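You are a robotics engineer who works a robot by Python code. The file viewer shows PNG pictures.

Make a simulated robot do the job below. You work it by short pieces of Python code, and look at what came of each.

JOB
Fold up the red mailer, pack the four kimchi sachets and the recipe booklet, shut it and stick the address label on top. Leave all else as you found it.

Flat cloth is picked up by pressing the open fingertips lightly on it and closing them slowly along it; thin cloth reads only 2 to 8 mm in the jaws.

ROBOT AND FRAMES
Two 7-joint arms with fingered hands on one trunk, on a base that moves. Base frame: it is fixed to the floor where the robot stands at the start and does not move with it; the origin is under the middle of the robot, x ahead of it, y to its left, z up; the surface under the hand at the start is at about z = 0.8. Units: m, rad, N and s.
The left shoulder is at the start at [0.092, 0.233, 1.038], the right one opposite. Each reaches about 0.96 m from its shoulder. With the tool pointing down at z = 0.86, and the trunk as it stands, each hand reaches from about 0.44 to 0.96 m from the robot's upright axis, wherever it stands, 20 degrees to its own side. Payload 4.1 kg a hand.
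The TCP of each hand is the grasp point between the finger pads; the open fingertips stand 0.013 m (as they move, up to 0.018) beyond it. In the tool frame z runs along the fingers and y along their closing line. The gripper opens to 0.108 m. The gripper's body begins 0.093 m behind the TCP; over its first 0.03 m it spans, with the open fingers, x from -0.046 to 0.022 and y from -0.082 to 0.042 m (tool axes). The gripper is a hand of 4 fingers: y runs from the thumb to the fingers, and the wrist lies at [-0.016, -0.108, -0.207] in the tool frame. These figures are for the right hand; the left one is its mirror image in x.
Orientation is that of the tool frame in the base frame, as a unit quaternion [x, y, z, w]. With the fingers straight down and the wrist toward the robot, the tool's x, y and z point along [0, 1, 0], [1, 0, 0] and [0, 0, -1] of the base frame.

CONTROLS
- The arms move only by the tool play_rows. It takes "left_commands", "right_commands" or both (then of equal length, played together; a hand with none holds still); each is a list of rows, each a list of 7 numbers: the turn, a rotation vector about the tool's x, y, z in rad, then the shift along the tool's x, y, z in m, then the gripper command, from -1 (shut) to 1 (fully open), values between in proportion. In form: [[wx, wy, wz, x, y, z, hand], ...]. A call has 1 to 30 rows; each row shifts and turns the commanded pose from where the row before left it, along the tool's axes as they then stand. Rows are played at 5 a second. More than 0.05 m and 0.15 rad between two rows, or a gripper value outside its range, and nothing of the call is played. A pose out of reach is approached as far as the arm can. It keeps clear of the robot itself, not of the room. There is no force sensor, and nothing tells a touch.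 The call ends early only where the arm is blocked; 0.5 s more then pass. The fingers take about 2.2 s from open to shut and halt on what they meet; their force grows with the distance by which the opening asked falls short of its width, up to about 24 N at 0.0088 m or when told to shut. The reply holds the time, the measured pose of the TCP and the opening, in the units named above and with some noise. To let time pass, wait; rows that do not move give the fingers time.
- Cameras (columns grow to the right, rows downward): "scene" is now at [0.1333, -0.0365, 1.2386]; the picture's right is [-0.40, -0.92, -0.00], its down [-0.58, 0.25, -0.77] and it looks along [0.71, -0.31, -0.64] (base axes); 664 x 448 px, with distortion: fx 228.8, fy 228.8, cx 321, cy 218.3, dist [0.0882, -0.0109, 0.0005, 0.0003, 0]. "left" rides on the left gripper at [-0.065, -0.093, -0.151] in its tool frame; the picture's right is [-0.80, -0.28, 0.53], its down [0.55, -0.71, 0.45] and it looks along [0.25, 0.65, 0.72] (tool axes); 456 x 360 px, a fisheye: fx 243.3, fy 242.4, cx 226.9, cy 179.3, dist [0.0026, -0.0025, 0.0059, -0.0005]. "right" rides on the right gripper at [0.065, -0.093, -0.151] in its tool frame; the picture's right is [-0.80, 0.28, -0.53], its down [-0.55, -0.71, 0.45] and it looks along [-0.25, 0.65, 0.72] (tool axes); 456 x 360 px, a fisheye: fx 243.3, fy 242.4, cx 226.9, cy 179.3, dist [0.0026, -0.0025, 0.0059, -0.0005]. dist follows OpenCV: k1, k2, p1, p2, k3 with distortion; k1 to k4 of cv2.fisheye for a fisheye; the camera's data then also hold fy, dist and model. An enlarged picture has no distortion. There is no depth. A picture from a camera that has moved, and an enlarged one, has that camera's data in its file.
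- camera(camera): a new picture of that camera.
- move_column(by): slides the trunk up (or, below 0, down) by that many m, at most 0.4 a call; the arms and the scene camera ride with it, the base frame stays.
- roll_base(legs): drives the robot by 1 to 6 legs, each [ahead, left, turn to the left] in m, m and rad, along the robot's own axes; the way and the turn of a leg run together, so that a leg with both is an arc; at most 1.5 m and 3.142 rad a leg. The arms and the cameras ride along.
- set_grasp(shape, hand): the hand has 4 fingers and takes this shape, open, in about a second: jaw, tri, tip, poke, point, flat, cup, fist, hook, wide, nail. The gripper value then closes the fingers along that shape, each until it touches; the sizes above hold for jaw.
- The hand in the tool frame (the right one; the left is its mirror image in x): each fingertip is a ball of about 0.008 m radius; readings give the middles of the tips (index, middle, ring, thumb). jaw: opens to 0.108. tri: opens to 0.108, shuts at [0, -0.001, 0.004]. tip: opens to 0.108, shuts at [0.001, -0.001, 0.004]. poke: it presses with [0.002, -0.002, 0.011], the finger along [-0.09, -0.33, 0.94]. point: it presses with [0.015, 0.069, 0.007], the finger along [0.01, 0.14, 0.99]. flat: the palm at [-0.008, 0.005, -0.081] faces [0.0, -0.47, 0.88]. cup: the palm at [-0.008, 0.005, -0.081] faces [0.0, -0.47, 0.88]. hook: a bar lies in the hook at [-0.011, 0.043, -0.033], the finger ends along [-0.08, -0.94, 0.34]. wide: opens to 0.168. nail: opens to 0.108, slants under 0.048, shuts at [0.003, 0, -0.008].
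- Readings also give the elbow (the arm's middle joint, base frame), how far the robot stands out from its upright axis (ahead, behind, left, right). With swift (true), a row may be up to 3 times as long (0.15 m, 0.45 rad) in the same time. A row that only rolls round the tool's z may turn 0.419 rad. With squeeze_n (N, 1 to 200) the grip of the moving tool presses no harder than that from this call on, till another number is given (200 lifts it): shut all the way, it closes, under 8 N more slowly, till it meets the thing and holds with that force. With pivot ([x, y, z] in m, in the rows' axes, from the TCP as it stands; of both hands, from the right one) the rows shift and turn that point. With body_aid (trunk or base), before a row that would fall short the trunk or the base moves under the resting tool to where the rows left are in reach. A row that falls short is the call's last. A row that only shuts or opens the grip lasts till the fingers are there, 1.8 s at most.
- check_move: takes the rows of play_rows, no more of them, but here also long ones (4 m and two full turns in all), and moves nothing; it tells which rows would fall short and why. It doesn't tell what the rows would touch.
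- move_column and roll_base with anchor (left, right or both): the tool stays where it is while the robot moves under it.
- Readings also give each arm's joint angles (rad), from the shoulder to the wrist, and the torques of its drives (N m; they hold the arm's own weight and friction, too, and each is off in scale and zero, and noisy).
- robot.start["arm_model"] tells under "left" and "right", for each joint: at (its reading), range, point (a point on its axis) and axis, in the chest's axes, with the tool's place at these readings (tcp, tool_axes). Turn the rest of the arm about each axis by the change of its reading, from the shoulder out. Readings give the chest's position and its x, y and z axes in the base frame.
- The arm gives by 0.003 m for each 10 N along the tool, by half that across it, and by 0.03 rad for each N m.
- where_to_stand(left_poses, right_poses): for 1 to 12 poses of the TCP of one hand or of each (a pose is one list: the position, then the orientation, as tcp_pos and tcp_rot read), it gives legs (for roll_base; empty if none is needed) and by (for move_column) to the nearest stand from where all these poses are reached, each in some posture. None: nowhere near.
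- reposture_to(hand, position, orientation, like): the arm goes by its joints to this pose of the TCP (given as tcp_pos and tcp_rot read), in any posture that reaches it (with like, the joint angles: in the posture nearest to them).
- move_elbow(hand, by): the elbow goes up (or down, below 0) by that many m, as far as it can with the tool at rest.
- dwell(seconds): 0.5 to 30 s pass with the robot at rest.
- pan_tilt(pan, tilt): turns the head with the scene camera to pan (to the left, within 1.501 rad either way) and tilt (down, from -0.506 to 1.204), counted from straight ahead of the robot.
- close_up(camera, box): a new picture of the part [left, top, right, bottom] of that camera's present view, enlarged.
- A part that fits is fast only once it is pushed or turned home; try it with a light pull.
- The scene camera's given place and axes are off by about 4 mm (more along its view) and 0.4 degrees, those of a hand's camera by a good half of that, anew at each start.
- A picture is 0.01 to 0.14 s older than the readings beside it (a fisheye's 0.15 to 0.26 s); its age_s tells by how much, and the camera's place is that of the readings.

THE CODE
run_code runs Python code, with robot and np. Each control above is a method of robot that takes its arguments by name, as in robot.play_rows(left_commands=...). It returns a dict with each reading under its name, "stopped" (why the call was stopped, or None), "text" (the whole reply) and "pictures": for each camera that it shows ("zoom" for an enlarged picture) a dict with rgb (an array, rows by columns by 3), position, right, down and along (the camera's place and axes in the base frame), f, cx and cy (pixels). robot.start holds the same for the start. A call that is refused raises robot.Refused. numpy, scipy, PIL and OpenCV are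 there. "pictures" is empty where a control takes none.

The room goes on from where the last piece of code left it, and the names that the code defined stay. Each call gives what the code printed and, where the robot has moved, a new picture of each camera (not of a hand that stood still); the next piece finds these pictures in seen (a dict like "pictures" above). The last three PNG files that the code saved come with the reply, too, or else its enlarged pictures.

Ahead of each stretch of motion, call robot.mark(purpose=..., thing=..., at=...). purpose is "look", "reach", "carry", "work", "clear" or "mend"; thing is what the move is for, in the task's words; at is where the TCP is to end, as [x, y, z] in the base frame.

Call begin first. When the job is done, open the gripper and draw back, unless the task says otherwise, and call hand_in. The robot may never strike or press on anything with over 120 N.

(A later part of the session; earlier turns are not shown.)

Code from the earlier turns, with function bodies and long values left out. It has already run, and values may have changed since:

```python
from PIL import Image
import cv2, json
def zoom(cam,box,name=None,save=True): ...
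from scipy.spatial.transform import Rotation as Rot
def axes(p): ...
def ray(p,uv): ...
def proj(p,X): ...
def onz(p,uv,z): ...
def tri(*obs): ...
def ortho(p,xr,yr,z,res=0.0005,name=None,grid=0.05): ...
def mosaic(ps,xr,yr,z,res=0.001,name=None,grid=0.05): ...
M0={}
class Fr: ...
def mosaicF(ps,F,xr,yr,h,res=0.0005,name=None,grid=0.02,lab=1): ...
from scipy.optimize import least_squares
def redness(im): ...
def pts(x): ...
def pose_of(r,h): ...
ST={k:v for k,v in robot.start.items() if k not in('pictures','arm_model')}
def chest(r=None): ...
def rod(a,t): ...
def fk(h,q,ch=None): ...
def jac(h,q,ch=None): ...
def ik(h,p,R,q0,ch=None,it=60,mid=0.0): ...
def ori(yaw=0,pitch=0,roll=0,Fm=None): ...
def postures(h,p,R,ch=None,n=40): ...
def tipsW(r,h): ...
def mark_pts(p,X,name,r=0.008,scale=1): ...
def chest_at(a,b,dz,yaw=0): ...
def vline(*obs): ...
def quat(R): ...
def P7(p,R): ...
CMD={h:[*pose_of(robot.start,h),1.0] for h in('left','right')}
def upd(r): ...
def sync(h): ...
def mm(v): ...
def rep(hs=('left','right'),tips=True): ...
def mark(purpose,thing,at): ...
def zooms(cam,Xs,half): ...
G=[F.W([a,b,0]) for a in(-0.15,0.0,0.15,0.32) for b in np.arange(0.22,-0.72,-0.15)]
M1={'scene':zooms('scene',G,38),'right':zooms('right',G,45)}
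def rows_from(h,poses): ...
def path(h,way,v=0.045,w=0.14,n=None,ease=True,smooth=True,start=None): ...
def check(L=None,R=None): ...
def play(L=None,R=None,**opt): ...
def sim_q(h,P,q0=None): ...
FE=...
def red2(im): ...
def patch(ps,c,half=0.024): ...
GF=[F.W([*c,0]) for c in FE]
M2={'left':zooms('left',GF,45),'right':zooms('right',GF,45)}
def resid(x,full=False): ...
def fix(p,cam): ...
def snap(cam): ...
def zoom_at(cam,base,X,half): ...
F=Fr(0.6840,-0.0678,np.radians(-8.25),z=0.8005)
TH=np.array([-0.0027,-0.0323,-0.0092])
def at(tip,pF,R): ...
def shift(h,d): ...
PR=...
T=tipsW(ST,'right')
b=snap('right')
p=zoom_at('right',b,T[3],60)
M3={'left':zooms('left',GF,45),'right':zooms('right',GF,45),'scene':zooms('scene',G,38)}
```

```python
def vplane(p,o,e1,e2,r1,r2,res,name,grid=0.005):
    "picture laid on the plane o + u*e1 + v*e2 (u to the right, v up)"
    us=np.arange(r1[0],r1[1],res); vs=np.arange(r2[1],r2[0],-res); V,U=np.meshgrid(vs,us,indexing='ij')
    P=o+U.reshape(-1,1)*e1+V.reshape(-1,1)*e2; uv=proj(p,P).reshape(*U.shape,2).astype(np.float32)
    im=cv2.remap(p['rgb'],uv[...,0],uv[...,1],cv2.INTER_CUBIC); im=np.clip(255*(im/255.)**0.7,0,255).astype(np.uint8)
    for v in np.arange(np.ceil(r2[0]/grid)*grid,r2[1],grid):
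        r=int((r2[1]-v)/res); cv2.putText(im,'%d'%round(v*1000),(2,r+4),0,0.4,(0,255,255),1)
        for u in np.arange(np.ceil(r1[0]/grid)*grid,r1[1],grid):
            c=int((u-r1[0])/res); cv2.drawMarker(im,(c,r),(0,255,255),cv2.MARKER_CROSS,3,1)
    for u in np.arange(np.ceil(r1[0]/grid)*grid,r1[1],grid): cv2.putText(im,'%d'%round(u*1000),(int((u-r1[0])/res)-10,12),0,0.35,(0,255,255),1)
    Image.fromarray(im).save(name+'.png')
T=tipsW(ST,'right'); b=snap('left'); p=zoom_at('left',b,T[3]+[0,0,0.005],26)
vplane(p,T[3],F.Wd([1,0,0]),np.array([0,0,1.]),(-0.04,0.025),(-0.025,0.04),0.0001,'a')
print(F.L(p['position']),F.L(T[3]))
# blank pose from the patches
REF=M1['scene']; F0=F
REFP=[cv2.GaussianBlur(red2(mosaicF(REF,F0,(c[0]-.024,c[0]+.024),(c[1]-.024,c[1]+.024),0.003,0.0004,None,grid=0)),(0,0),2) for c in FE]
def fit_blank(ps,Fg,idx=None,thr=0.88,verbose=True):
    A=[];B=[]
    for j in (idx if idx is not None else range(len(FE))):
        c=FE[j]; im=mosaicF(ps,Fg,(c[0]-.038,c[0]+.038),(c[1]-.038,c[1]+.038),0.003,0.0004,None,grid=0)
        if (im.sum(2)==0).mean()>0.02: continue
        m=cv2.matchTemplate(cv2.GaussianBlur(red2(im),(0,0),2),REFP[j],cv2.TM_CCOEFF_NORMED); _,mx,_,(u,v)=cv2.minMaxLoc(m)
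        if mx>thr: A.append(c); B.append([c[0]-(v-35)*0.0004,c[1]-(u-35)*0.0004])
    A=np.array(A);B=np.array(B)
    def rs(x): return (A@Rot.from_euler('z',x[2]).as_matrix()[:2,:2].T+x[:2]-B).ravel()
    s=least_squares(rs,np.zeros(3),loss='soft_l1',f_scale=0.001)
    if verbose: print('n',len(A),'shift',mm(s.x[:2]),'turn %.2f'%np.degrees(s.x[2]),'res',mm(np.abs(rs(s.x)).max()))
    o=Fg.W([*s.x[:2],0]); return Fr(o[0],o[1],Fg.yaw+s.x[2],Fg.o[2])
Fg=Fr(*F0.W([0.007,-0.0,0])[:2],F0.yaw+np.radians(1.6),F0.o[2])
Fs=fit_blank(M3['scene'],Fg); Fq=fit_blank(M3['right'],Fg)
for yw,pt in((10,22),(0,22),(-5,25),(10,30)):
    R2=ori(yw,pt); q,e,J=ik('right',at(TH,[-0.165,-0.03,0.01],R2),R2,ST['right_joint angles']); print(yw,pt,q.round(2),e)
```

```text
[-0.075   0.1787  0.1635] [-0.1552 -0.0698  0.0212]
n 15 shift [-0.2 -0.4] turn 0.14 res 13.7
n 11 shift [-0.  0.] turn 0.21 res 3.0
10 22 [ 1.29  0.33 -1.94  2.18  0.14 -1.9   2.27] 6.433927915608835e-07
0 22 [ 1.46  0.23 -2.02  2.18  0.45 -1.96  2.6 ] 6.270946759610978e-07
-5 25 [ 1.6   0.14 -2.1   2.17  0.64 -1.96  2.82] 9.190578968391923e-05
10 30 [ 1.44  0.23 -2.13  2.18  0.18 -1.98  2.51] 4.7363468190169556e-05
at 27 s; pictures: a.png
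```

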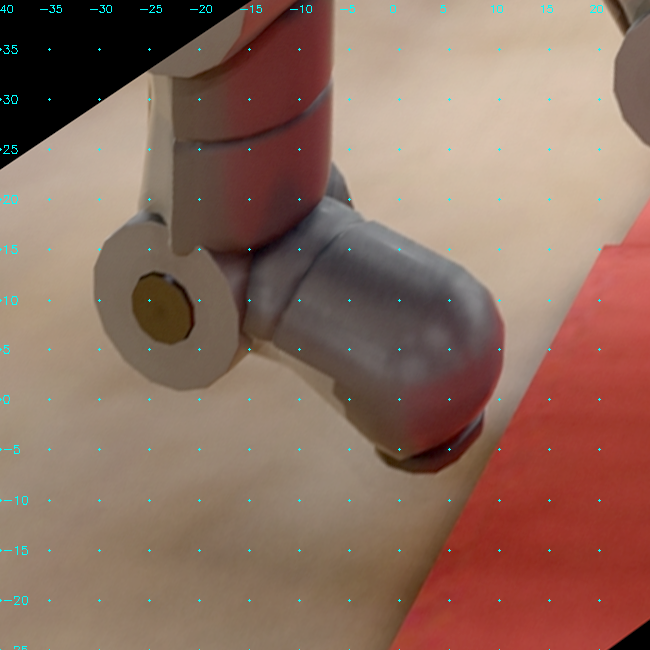

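```python
F=Fr(*((Fs.o+Fq.o)/2)[:2],(Fs.yaw+Fq.yaw)/2,0.8005)
TH=np.array([-0.0012,-0.029,-0.009])
R2=ori(4,22)
PR=path('right',[(at(TH,[-0.174,-0.045,0.019],R2),R2),(at(TH,[-0.178,-0.036,0.0087],R2),R2)],n=5,ease=False)
PR+=path('right',[(at(TH,[-0.1665,-0.036,0.0085],R2),R2)],n=4,ease=False,start=PR[-1])
PL=path('left',[(shift('left',[0,0,-0.0045]),None)],n=3)
check(L=PL,R=PR)
mark('mend','red mailer front wall',PR[-1][0])
play(L=PL,R=PR); rep()
T=tipsW(ST,'right'); b=snap('left'); p=zoom_at('left',b,T[3]+[0,0,0.005],30)
vplane(p,T[3],F.Wd([1,0,0]),np.array([0,0,1.]),(-0.04,0.025),(-0.025,0.04),0.0001,'a')
fit_blank(zooms('right',[F.W([*c,0]) for c in FE[[0,1,4,5,9,17]]],45),F,[0,1,4,5,9,17])
b=snap('right'); p=zoom_at('right',b,T[3],50); mark_pts(p,T[[0,3]],'b',scale=1.5)
```

```text
check: every row is in reach
left fingertips at the last pose, as now bent (base frame): [[0.694, -0.032, 0.804], [0.713, -0.032, 0.804], [0.731, -0.031, 0.808], [0.706, 0.091, 0.806]]
right fingertips at the last pose, as now bent (base frame): [[0.574, -0.086, 0.829], [0.528, -0.095, 0.857], [0.521, -0.112, 0.865], [0.522, -0.086, 0.809]]
left tcp [-1.  99.  13.8] meas-cmd [ 0.3 -2.4  6.3] rot err [-0.024  0.012 -0.002] open 0.1022 jaw
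   tips tool [[-8.5, 60.6, 4.3], [10.1, 62.1, 4.3], [27.4, 61.8, -0.3], [7.0, -60.7, 1.8]] 
   tips F [[-0.6, 37.7, 11.0], [18.0, 38.9, 11.2], [35.0, 41.8, 16.0], [-2.8, 160.0, 10.5]]
   q [ 0.85  0.84 -0.81  1.7   1.61 -1.17 -0.74] tau [13.94, 7.09, 3.86, 2.34, -0.89, -1.02, 0.02] elbow [-0.31  0.37  0.22]
right tcp [-137.2  -32.1   10.9] meas-cmd [-0.8  0.6 -0.1] rot err [ 0.006  0.    -0.004] open 0.0417 nail
   tips tool [[0.8, 28.0, -8.1], [-10.3, -3.9, -50.7], [-27.5, -6.7, -60.2], [-1.1, -29.3, -8.3]] 
   tips F [[-114.3, -29.6, 28.8], [-158.7, -44.0, 56.6], [-163.5, -61.6, 64.4], [-167.3, -35.5, 7.8]]
   q [ 1.28  0.34 -1.92  2.2   0.19 -1.96  2.31] tau [19.37, 4.25, 8.79, 3.96, -1.21, -0.83, -0.05] elbow [-0.13 -0.33  0.25]
t 30.2
n 4 shift [1.6 2.6] turn 0.23 res 1.6
at 30 s; pictures: scene, right, left, a.png, b.png
```

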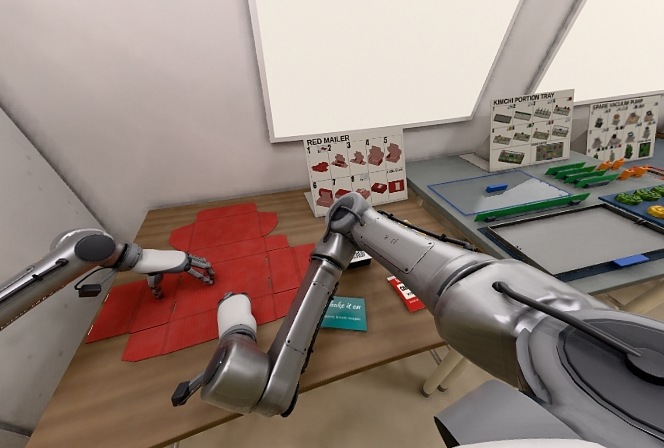

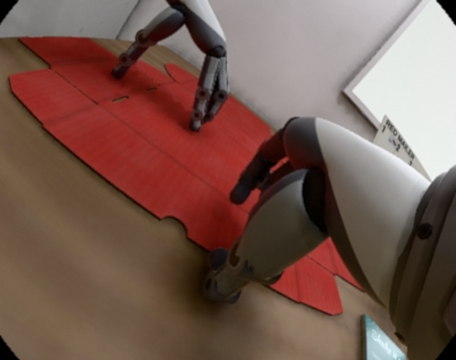

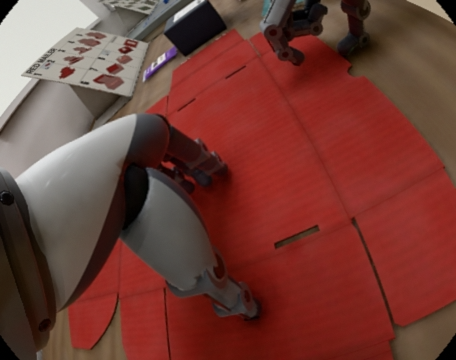

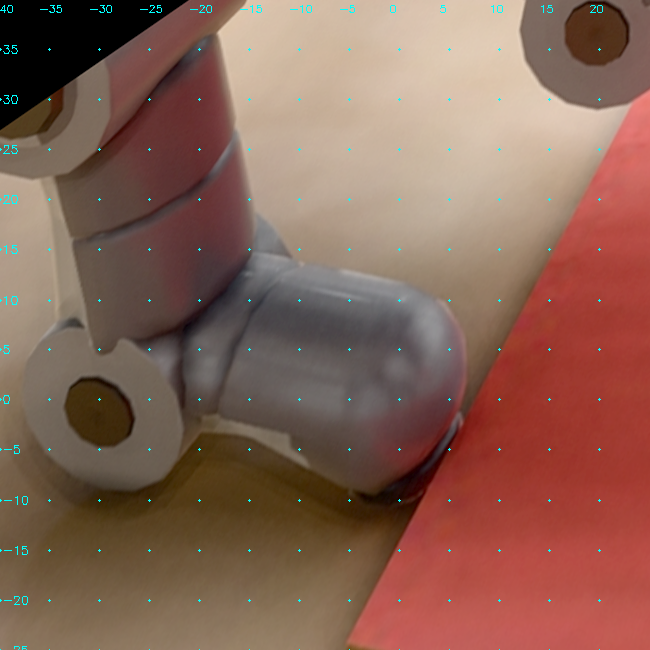

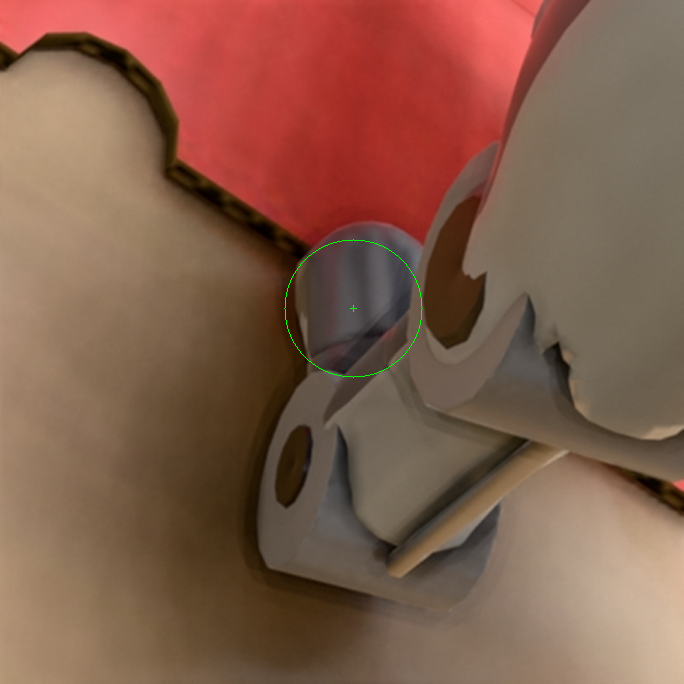

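```python
PR=path('right',[(shift('right',[0.0005,0,-0.0012]),None),(shift('right',[0.004,0,-0.0012]),None)],n=3,ease=False)
mark('work','red mailer front wall',PR[-1][0])
play(R=PR); rep()
T=tipsW(ST,'right'); b=snap('left'); p=zoom_at('left',b,T[3]+[0,0,0.005],30)
vplane(p,T[3],F.Wd([1,0,0]),np.array([0,0,1.]),(-0.04,0.025),(-0.025,0.04),0.0001,'a')
fit_blank(zooms('scene',G,38),F)
b=snap('right'); p=zoom_at('right',b,T[3],50); mark_pts(p,T[[0,3]],'b',scale=1.5)
```

```text
left tcp [-1.  99.2 14.1] meas-cmd [ 0.2 -2.2  6.6] rot err [-0.022  0.01  -0.006] open 0.1031 jaw
   tips tool [[-8.5, 60.6, 4.3], [9.8, 61.2, 5.8], [27.4, 61.8, -0.3], [6.7, -58.3, 1.8]] 
   tips F [[-0.4, 37.9, 11.2], [17.8, 40.0, 9.9], [35.3, 42.2, 16.1], [-3.0, 157.8, 10.9]]
   q [ 0.85  0.84 -0.81  1.69  1.61 -1.17 -0.74] tau [13.75, 6.96, 2.6, 2.59, -0.93, -1.17, 0.08] elbow [-0.31  0.37  0.22]
right tcp [-135.   -32.8   12.1] meas-cmd [-2.6 -0.1  2.3] rot err [ 0.013 -0.002 -0.   ] open 0.0421 nail
   tips tool [[0.8, 28.0, -8.1], [-10.3, -3.9, -50.7], [-27.5, -6.7, -60.2], [-1.1, -29.3, -8.3]] 
   tips F [[-111.9, -30.3, 29.8], [-156.2, -44.5, 58.0], [-161.1, -62.1, 65.8], [-165.1, -36.0, 9.2]]
   q [ 1.28  0.34 -1.92  2.2   0.19 -1.95  2.3 ] tau [19.69, 6.23, 8.42, 2.61, -1.01, -1.18, -0.08] elbow [-0.13 -0.34  0.25]
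t 31.3
n 13 shift [1.5 0. ] turn 0.36 res 14.9
at 31 s; pictures: scene, a.png, b.png
```

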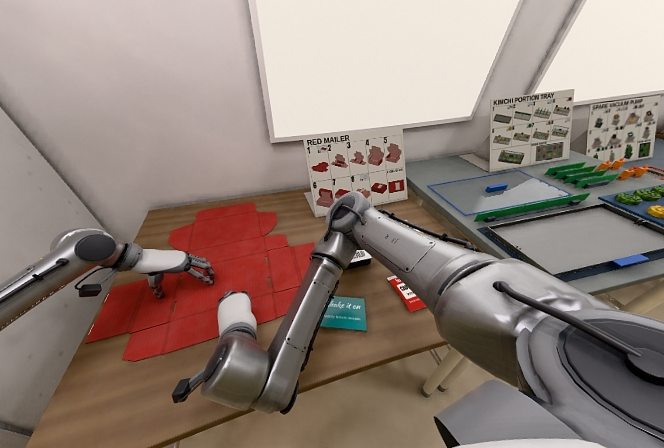

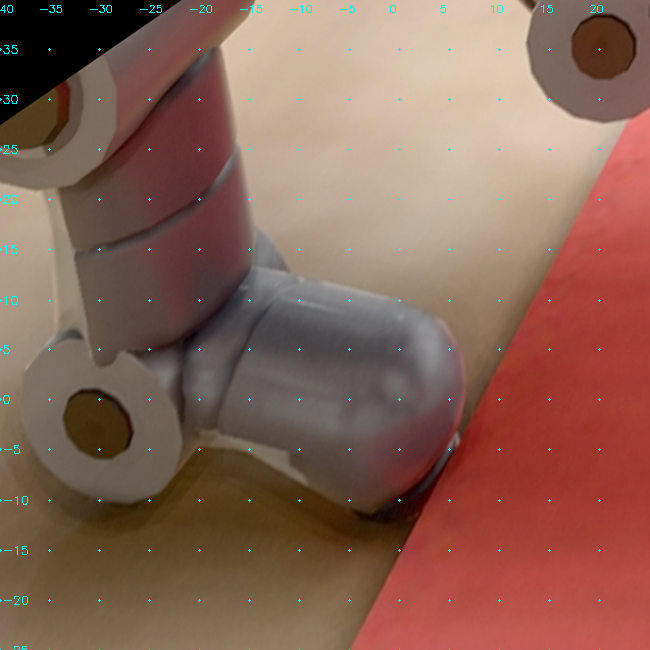

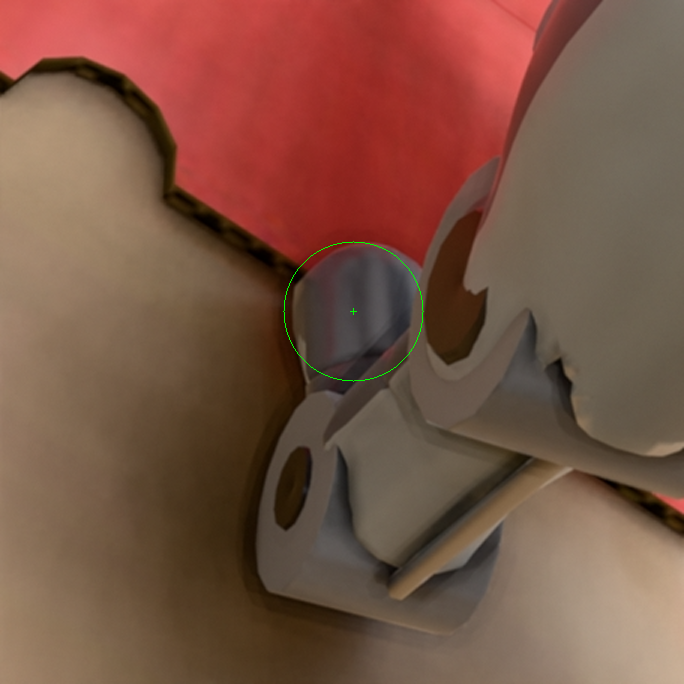

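```python
PR=path('right',[(shift('right',[0.0006,0,0.004]),None),(shift('right',[0.0015,0,0.010]),None),(shift('right',[0.0036,0,0.020]),None)],n=6,ease=False)
mark('work','red mailer front wall',PR[-1][0])
play(R=PR); rep()
T=tipsW(ST,'right'); b=snap('left'); p=zoom_at('left',b,T[3]+[0,0,0.005],30)
vplane(p,T[3],F.Wd([1,0,0]),np.array([0,0,1.]),(-0.04,0.025),(-0.025,0.04),0.0001,'a')
b=snap('right'); p=zoom_at('right',b,T[3],60); mark_pts(p,T[[0,3]],'b',scale=1.5)
```

```text
left tcp [ -0.1 100.5  14.4] meas-cmd [ 1.1 -0.9  6.9] rot err [-0.022  0.01  -0.006] open 0.1023 jaw
   tips tool [[-8.5, 60.6, 4.3], [10.1, 59.3, 4.9], [27.4, 61.8, -0.3], [7.0, -57.5, 2.7]] 
   tips F [[0.5, 39.2, 11.5], [18.7, 43.3, 11.0], [36.1, 43.5, 16.4], [-1.7, 158.3, 10.4]]
   q [ 0.85  0.84 -0.81  1.7   1.61 -1.17 -0.74] tau [13.57, 5.56, 2.2, 2.79, -0.49, -1.05, 0.07] elbow [-0.31  0.37  0.22]
right tcp [-129.3  -32.3   28.6] meas-cmd [-0.5  0.4 -1.2] rot err [ 0.006 -0.    -0.002] open 0.0401 nail
   tips tool [[0.8, 28.0, -8.1], [-10.3, -3.9, -50.7], [-27.5, -6.7, -60.2], [-0.9, -28.4, -9.0]] 
   tips F [[-106.4, -29.9, 46.5], [-150.9, -44.2, 74.3], [-155.7, -61.8, 82.1], [-158.9, -35.3, 26.5]]
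   q [ 1.3   0.36 -1.88  2.22  0.21 -1.96  2.27] tau [19.09, 3.22, 8.82, 4.72, -1.32, -0.82, -0.07] elbow [-0.13 -0.34  0.26]
t 33.0
at 33 s; pictures: scene, right, a.png, b.png
```

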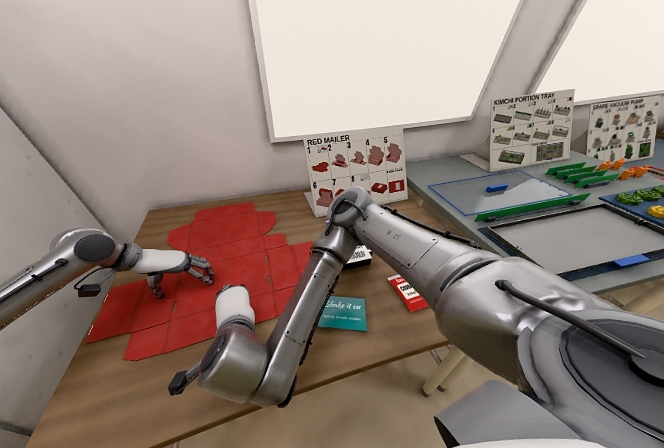

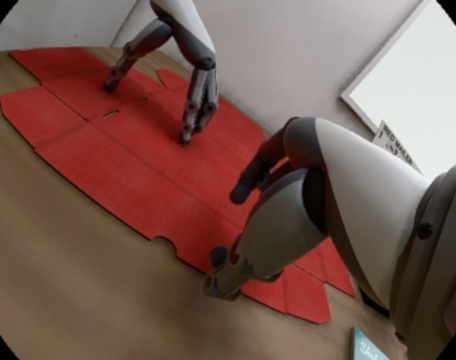

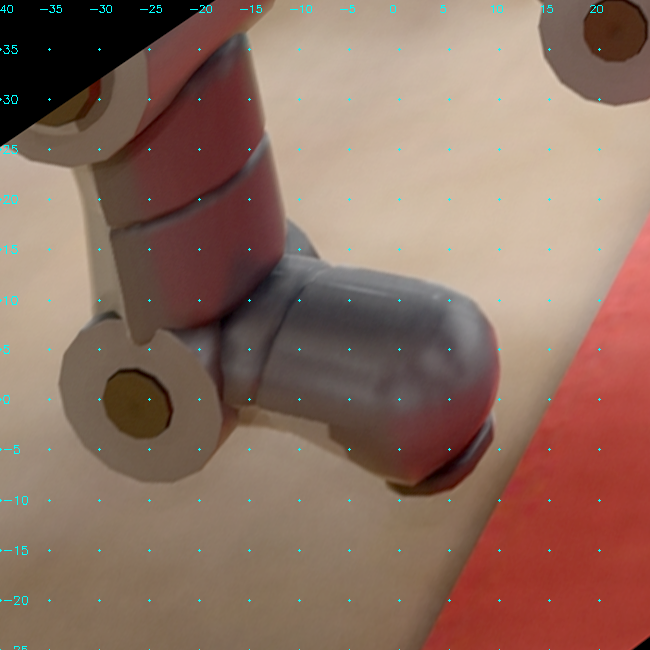

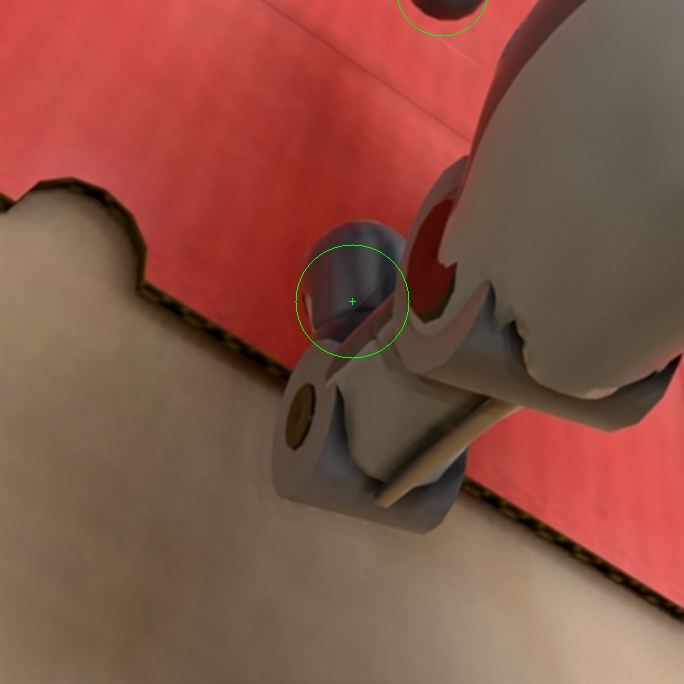

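```python
GF=[F.W([*c,0]) for c in FE]
M3={'left':zooms('left',GF,45),'right':zooms('right',GF,45),'scene':zooms('scene',G,38)}
Fs=fit_blank(M3['scene'],F); Fq=fit_blank(M3['right'],F)
mosaicF(M3['right'],F,(-0.19,0.1),(-0.25,0.25),0.003,0.0005,'mR');
mosaicF(M3['left'],F,(-0.19,0.1),(-0.31,0.25),0.003,0.0005,'mL');
p=zoom_at('scene',M3['scene'][0],F.W([-0.12,0.15,0]),22); Image.fromarray(p['rgb']).save('a.png')
```

```text
n 13 shift [4.6 0.4] turn 1.10 res 16.4
n 9 shift [5.8 0.7] turn 1.07 res 6.3
at 33 s; pictures: mR.png, mL.png, a.png
```

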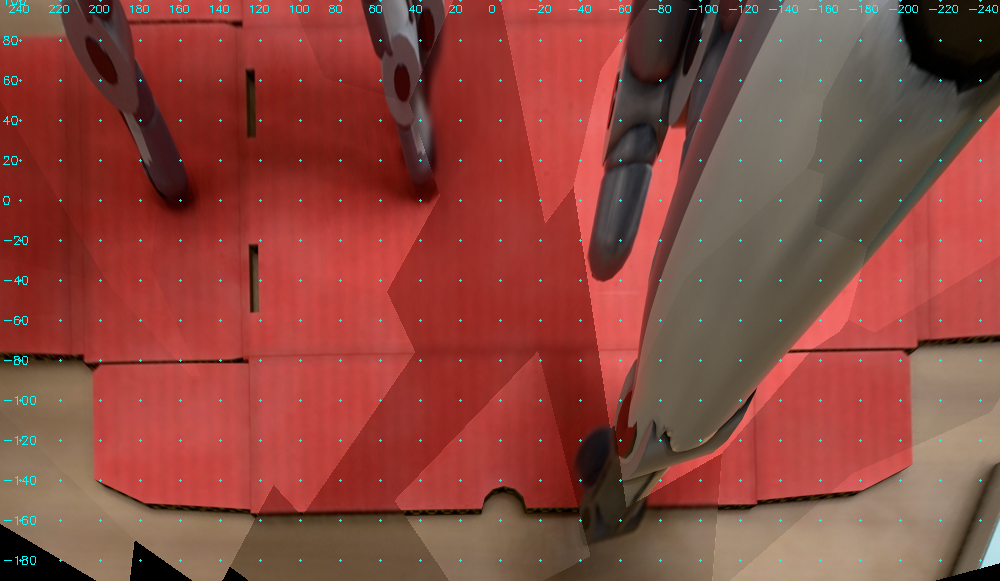

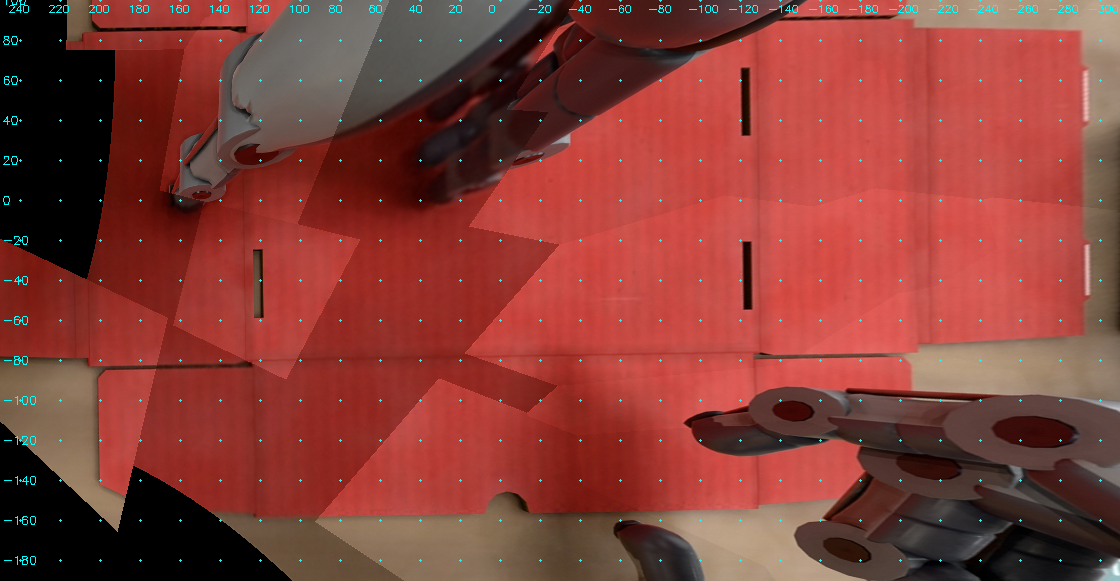

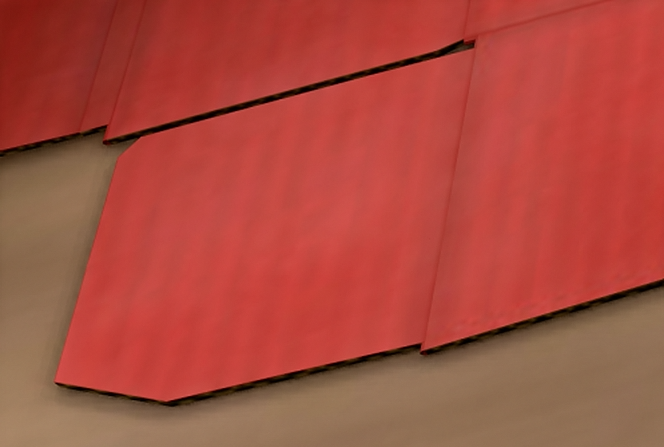

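```python
F=Fr(*((Fs.o+Fq.o)/2)[:2],(Fs.yaw+Fq.yaw)/2,0.8005)
print(np.degrees(F.yaw-F0.yaw),mm(F0.L(F.o)))
for yw,pt in((5,15),(10,15),(0,15),(15,15)):
    R2=ori(yw,pt); q,e,J=ik('right',at(TH,[-0.165,0.08,0.01],R2),R2,ST['right_joint angles']); print(yw,pt,q.round(2),e)
R2=ori(3,15)
PR=path('right',[(at(TH,[-0.175,0.04,0.022],R2),R2),(at(TH,[-0.177,0.078,0.0095],R2),R2)],v=0.03)
check(R=PR)
```

```text
2.8560606879215014 [12.   0.5  0. ]
5 15 [ 1.32  0.14 -1.76  1.92  0.38 -1.79  2.18] 8.103779781493862e-07
10 15 [ 1.34  0.17 -1.79  1.94  0.35 -1.71  2.15] 5.568329203758915e-07
0 15 [ 1.3   0.11 -1.74  1.89  0.42 -1.86  2.22] 1.4036204875909244e-06
15 15 [ 1.37  0.19 -1.82  1.96  0.32 -1.63  2.12] 5.289471645028446e-07
check: every row is in reach
right fingertips at the last pose, as now bent (base frame): [[0.582, 0.025, 0.824], [0.54, 0.016, 0.857], [0.534, -0.001, 0.865], [0.528, 0.026, 0.81]]
at 33 s; pictures: scene
```

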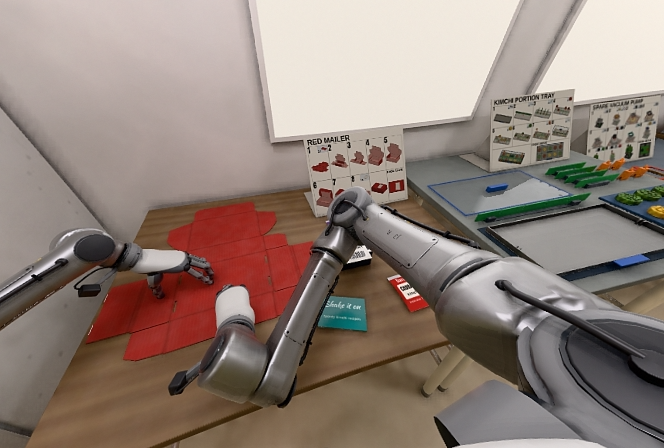

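```python
PR=path('right',[(at(TH,[-0.173,0.04,0.022],R2),R2),(at(TH,[-0.175,0.078,0.0090],R2),R2)],v=0.03)
PR+=path('right',[(at(TH,[-0.161,0.078,0.0088],R2),R2)],n=5,ease=False,start=PR[-1])
PL=path('left',[(shift('left',[0,0,-0.003]),None)],n=3)
mark('mend','red mailer front wall',PR[-1][0])
play(L=PL,R=PR); rep()
def lookthumb():
    T=tipsW(ST,'right'); b=snap('left'); p=zoom_at('left',b,T[3]+[0,0,0.005],40); Image.fromarray(p['rgb']).resize((684,684)).save('a.png')
    b=snap('right'); p=zoom_at('right',b,T[3],60); mark_pts(p,T[[0,3]],'b',scale=1.5)
    return fit_blank(zooms('scene',G,38),F,[0,2,3,7,8,11,12,13,14,15,16,19,20])
lookthumb();
```

```text
left tcp [ -3.6 100.4  14.4] meas-cmd [ 0.9 -0.5  9.9] rot err [-0.024  0.014 -0.006] open 0.1024 jaw
   tips tool [[-8.5, 60.6, 4.3], [10.2, 61.0, 6.1], [27.4, 61.8, -0.3], [7.0, -57.5, 2.7]] 
   tips F [[-4.2, 39.1, 11.6], [14.5, 41.1, 10.0], [31.5, 42.7, 16.6], [-4.1, 158.2, 10.3]]
   q [ 0.85  0.83 -0.82  1.69  1.6  -1.16 -0.74] tau [9.78, 3.61, 0.09, 3.43, 0.2, -1.18, 0.03] elbow [-0.31  0.38  0.22]
right tcp [-133.9   82.5    8.4] meas-cmd [-3.2  1.7  0.8] rot err [ 0.007 -0.    -0.   ] open 0.0439 nail
   tips tool [[0.8, 28.0, -8.1], [-10.3, -3.9, -50.7], [-27.5, -6.7, -60.2], [-2.4, -32.8, -9.3]] 
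   tips F [[-109.0, 84.6, 23.3], [-149.9, 71.3, 56.5], [-154.1, 53.9, 65.0], [-167.9, 78.3, 9.1]]
   q [ 1.31  0.13 -1.76  1.9   0.4  -1.81  2.2 ] tau [19.77, 6.09, 9.05, 1.29, -1.12, -1.1, -0.12] elbow [-0.16 -0.25  0.25]
t 35.5
n 6 shift [-0.6 -0.7] turn 0.10 res 0.3
at 35 s; pictures: scene, right, a.png, b.png
```

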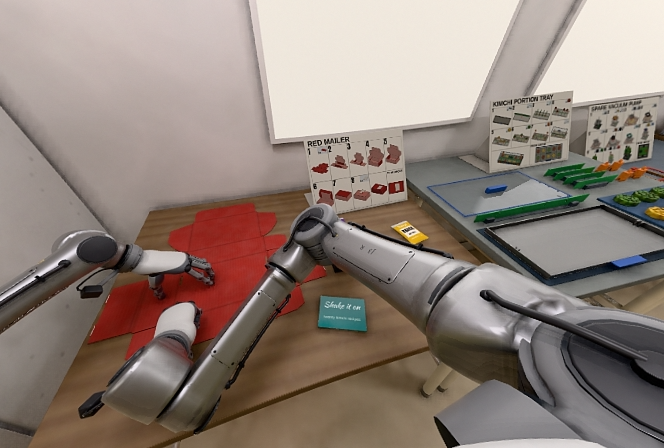

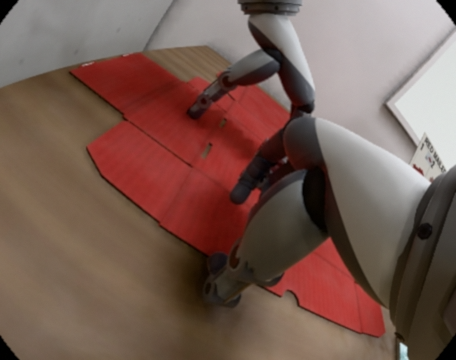

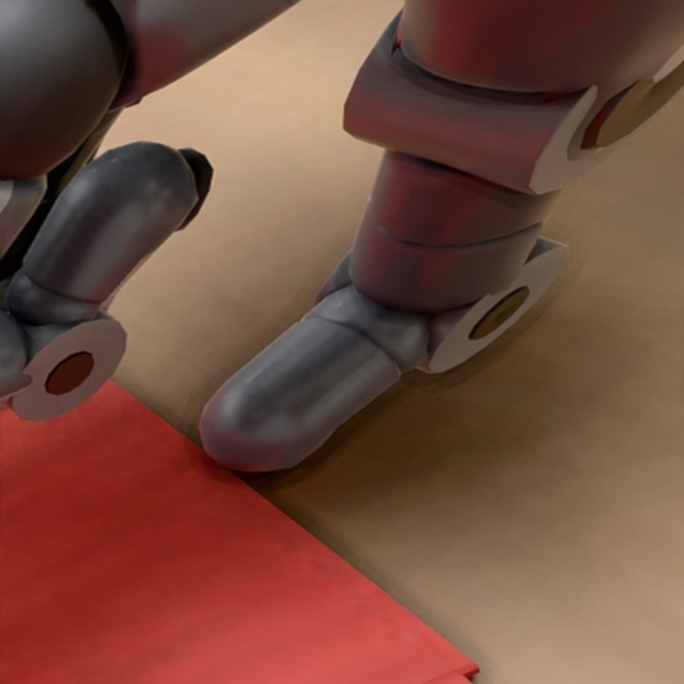

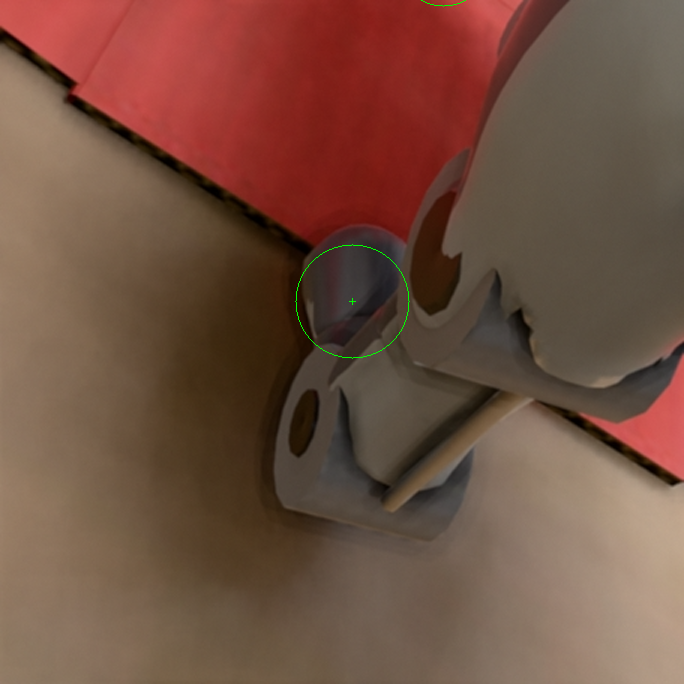

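```python
PR=path('right',[(shift('right',[0.0006,0,0.007]),None)],n=4,ease=False)
mark('work','red mailer front wall',PR[-1][0])
play(R=PR); rep(); lookthumb();
```

```text
left tcp [-2.8 97.6 12.6] meas-cmd [ 1.7 -3.4  8.1] rot err [-0.01   0.012  0.   ] open 0.1026 jaw
   tips tool [[-8.5, 60.6, 4.3], [10.0, 67.5, 2.8], [27.4, 61.8, -0.3], [7.2, -59.3, 3.3]] 
   tips F [[-3.7, 36.3, 9.0], [15.5, 31.8, 10.7], [32.1, 39.7, 13.9], [-2.9, 157.3, 8.7]]
   q [ 0.85  0.83 -0.82  1.69  1.6  -1.17 -0.74] tau [11.46, 6.44, 1.93, 2.67, -0.19, -1.54, 0.12] elbow [-0.31  0.38  0.22]
right tcp [-132.8   81.3   13.7] meas-cmd [-2.7  0.5 -0.9] rot err [ 0.006 -0.    -0.002] open 0.0420 nail
   tips tool [[0.8, 28.0, -8.1], [-10.3, -3.9, -50.7], [-27.5, -6.7, -60.2], [-0.3, -30.3, -9.4]] 
   tips F [[-107.9, 83.4, 28.6], [-148.8, 70.1, 61.8], [-153.0, 52.7, 70.3], [-164.5, 79.3, 15.1]]
   q [ 1.32  0.13 -1.74  1.91  0.4  -1.82  2.19] tau [22.34, 6.06, 11.07, 0.51, -2.14, -1.53, -0.01] elbow [-0.15 -0.25  0.25]
t 36.8
n 6 shift [ 3.3 -0.7] turn 0.46 res 0.7
at 37 s; pictures: scene, right, a.png, b.png
```

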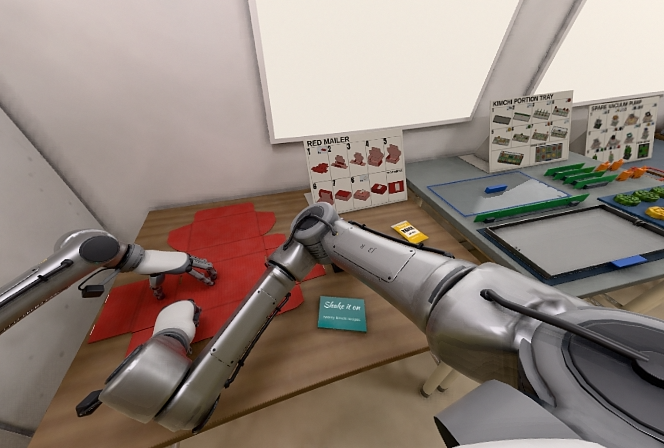

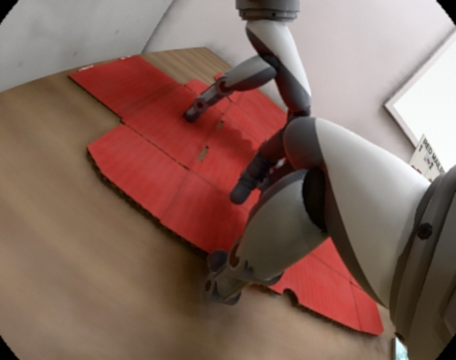

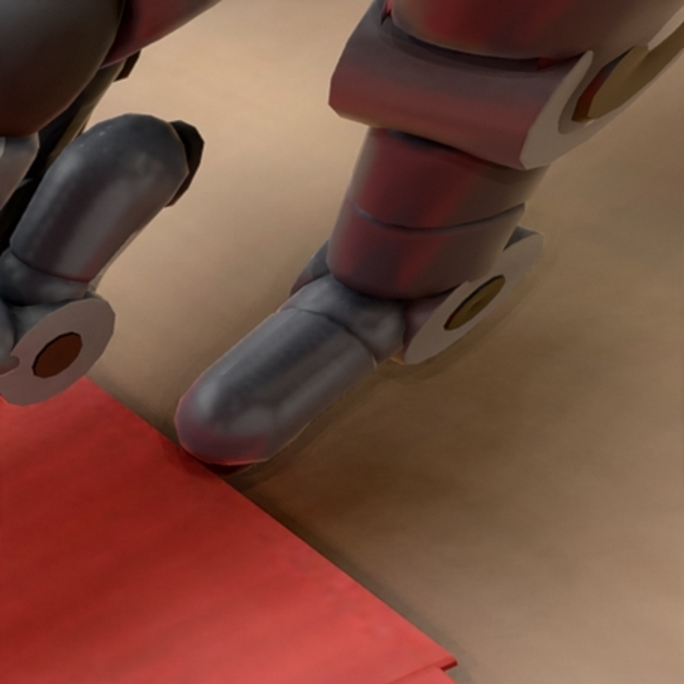

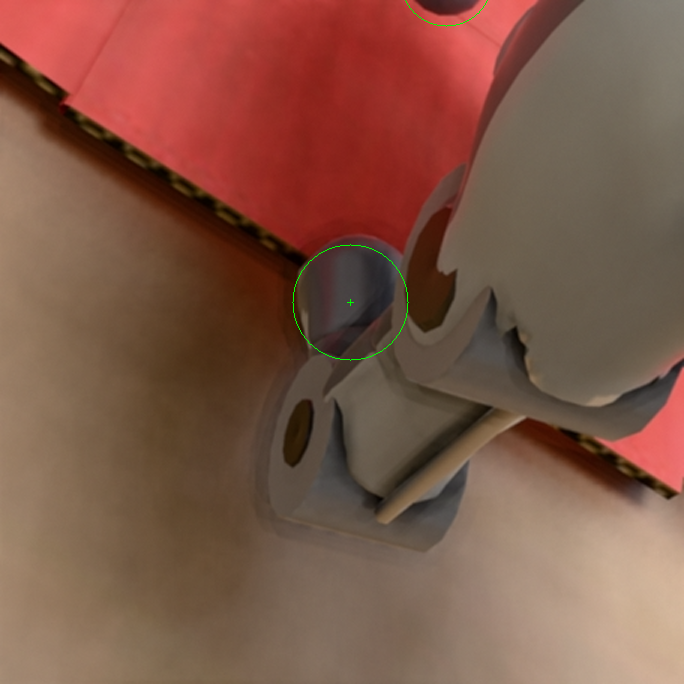

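```python
def arcS(phi,H=(-0.0770,0.003),pre=0.0055):
    c,s=np.cos(np.radians(phi)),np.sin(np.radians(phi))
    return np.array([H[0]-0.078*c-0.0092+pre*c,0.078,H[1]+0.078*s+0.0065-pre*s])
print(mm(arcS(4.5)),mm(F.L(CMD['right'][0]+R2@TH)))
PR=[(at(TH,arcS(ph,pre=pr),R2),R2,-0.25) for ph,pr in zip((8,13,19,26,33,41,48,55),(0.0055,0.006,0.0065,0.007,0.007,0.007,0.0065,0.006))]
mark('work','red mailer front wall',PR[-1][0])
play(R=PR); rep(); lookthumb();
```

```text
[-158.5   78.    15.2] [-160.4   78.    15.8]
left tcp [-3.7 96.2 12.5] meas-cmd [ 0.8 -4.7  8. ] rot err [-0.024  0.014  0.   ] open 0.1018 jaw
   tips tool [[-8.5, 60.6, 4.3], [9.5, 61.3, 4.8], [27.4, 61.8, -0.3], [6.8, -60.7, 1.1]] 
   tips F [[-4.5, 34.9, 9.7], [13.4, 36.4, 9.4], [31.2, 38.3, 14.7], [-4.4, 157.2, 9.9]]
   q [ 0.85  0.83 -0.82  1.69  1.6  -1.16 -0.75] tau [9.84, 9.49, 0.6, 0.47, -1.44, -2.34, 0.07] elbow [-0.31  0.38  0.22]
right tcp [-98.5  81.   68.4] meas-cmd [-1.3  0.2  1.1] rot err [0.005 0.001 0.001] open 0.0403 nail
   tips tool [[0.8, 28.0, -8.1], [-10.3, -3.9, -50.7], [-27.5, -6.7, -60.2], [-0.4, -28.5, -9.8]] 
   tips F [[-73.6, 83.1, 83.3], [-114.6, 69.8, 116.4], [-118.9, 52.3, 124.9], [-128.5, 79.0, 70.6]]
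   q [ 1.39  0.2  -1.64  1.93  0.47 -1.8   2.11] tau [20.28, 3.12, 9.99, 3.23, -1.39, -0.64, -0.04] elbow [-0.14 -0.26  0.29]
t 38.9
n 5 shift [ 3.2 -0.7] turn 0.49 res 0.7
at 39 s; pictures: scene, right, a.png, b.png
```

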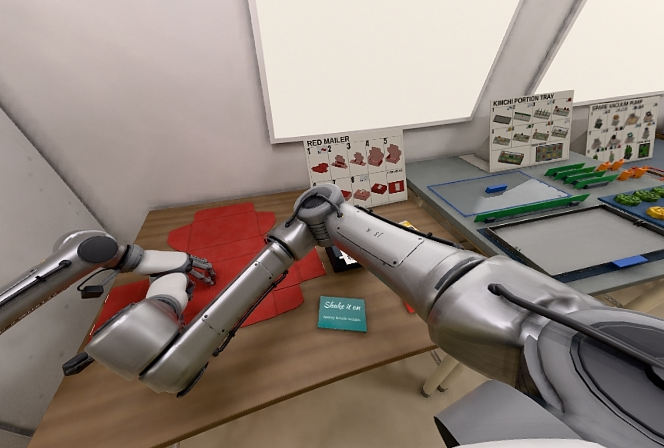

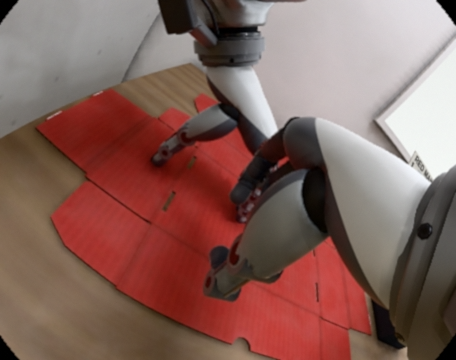

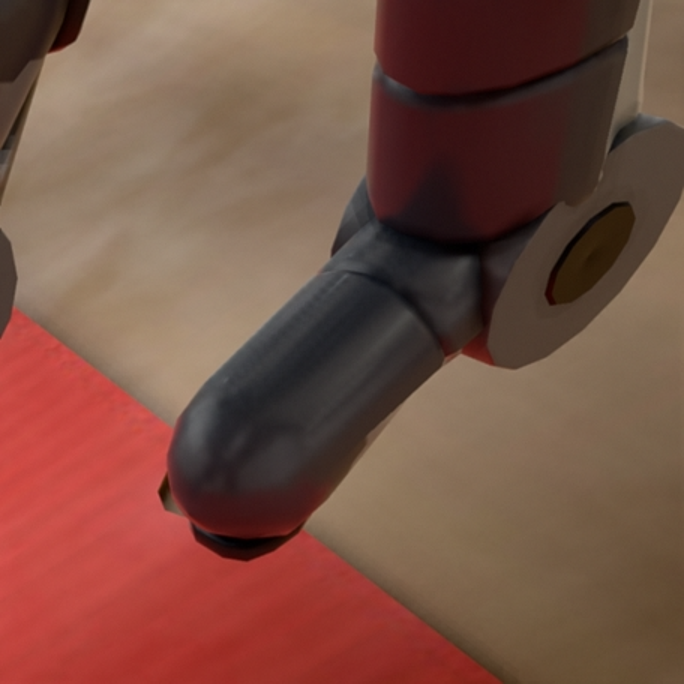

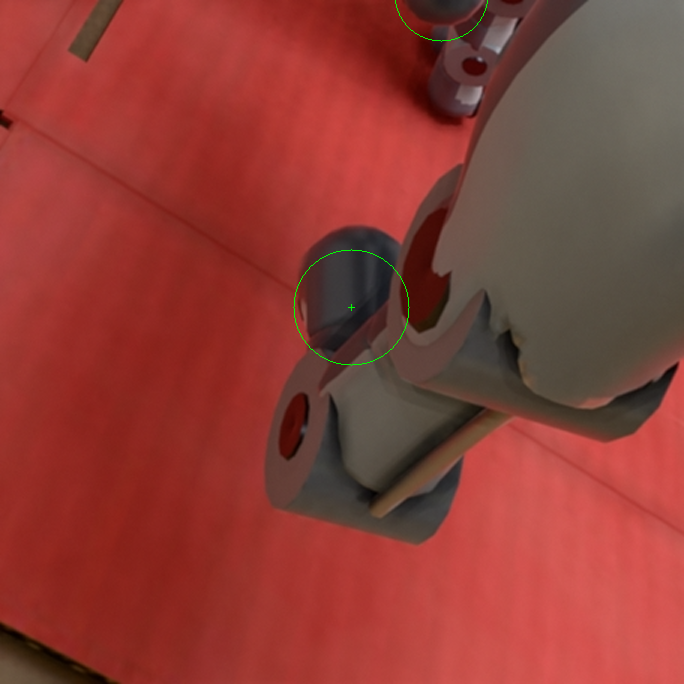

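```python
Fs=fit_blank(zooms('scene',G,38),F,[2,3,7,8,11,12,13,14,15,16,19,20,10,18]); F=Fs
GF=[F.W([*c,0]) for c in FE]
M3={'left':zooms('left',GF,45),'right':zooms('right',GF,45)}
mosaicF(M3['right'],F,(-0.19,0.1),(-0.25,0.3),0.003,0.0005,'mR');
mosaicF(M3['left'],F,(-0.19,0.1),(-0.31,0.25),0.003,0.0005,'mL');
b=snap('scene'); p=zoom_at('scene',b,F.W([-0.12,-0.15,0]),22); Image.fromarray(p['rgb']).save('a.png')
```

```text
n 7 shift [ 3.2 -0.7] turn 0.49 res 0.7
at 39 s; pictures: mR.png, mL.png, a.png
```

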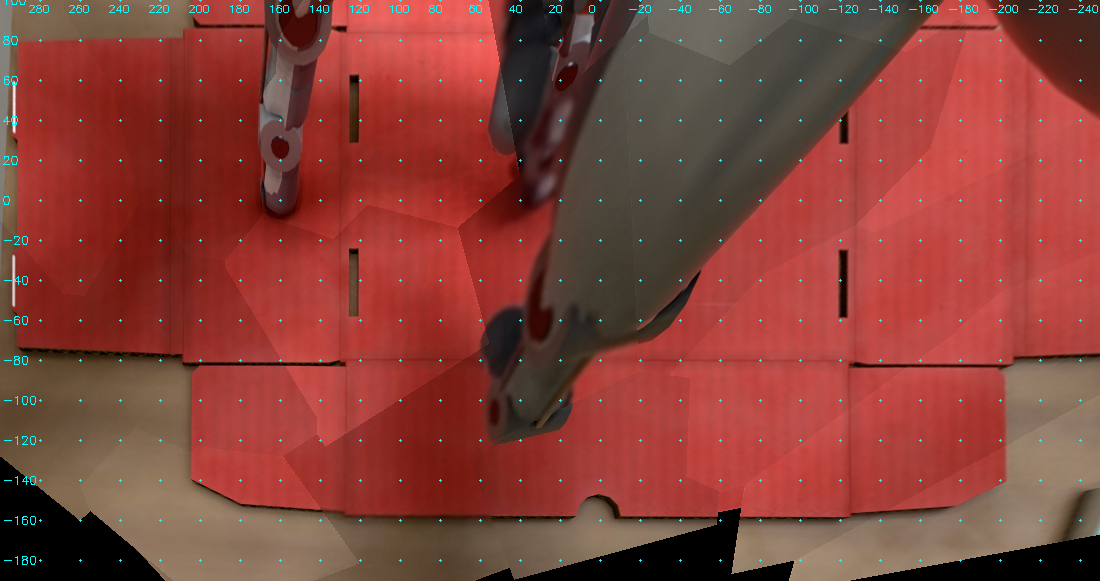

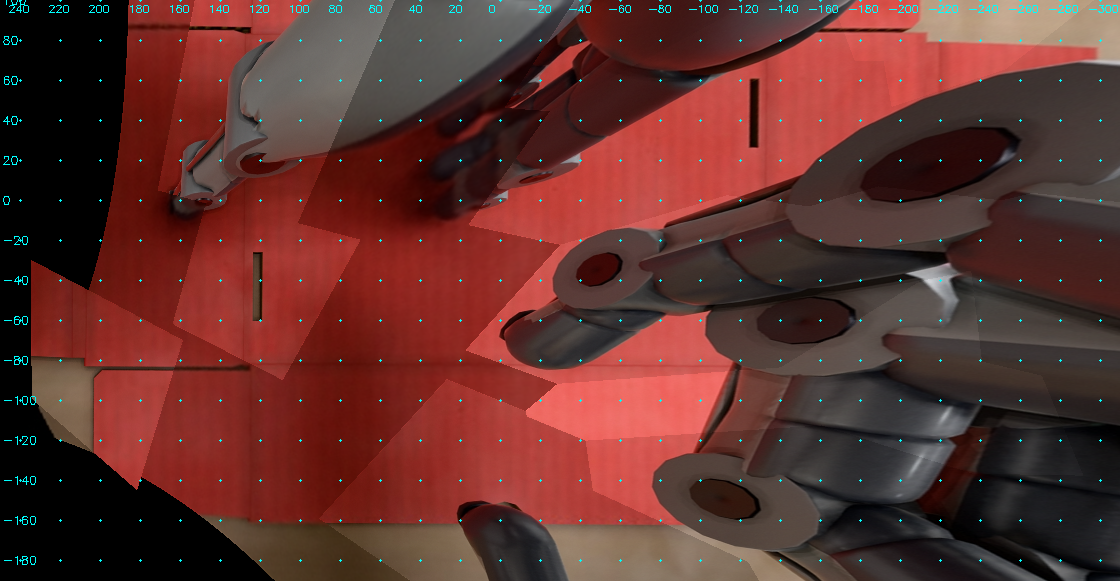

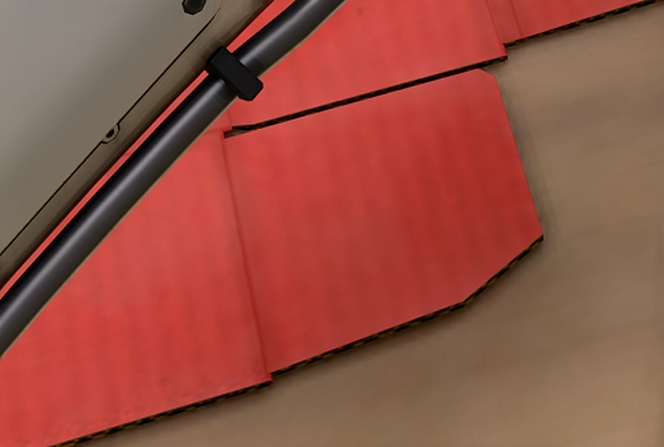

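```python
mosaicF(M1['scene'],F0,(-0.33,-0.08),(-0.4,0.33),0.0,0.0006,'a');
mosaicF(M0['scene'],F0,(-0.33,-0.08),(-0.4,0.33),0.0,0.0006,'b');
mosaicF(M2['right'],F0,(-0.33,-0.08),(-0.4,0.33),0.0,0.0006,'c');
print(mm(F0.L(F.o)),np.degrees(F.yaw-F0.yaw))
```

```text
[15.3 -0.   0. ] 3.3441449434071404
at 39 s; pictures: a.png, b.png, c.png
```

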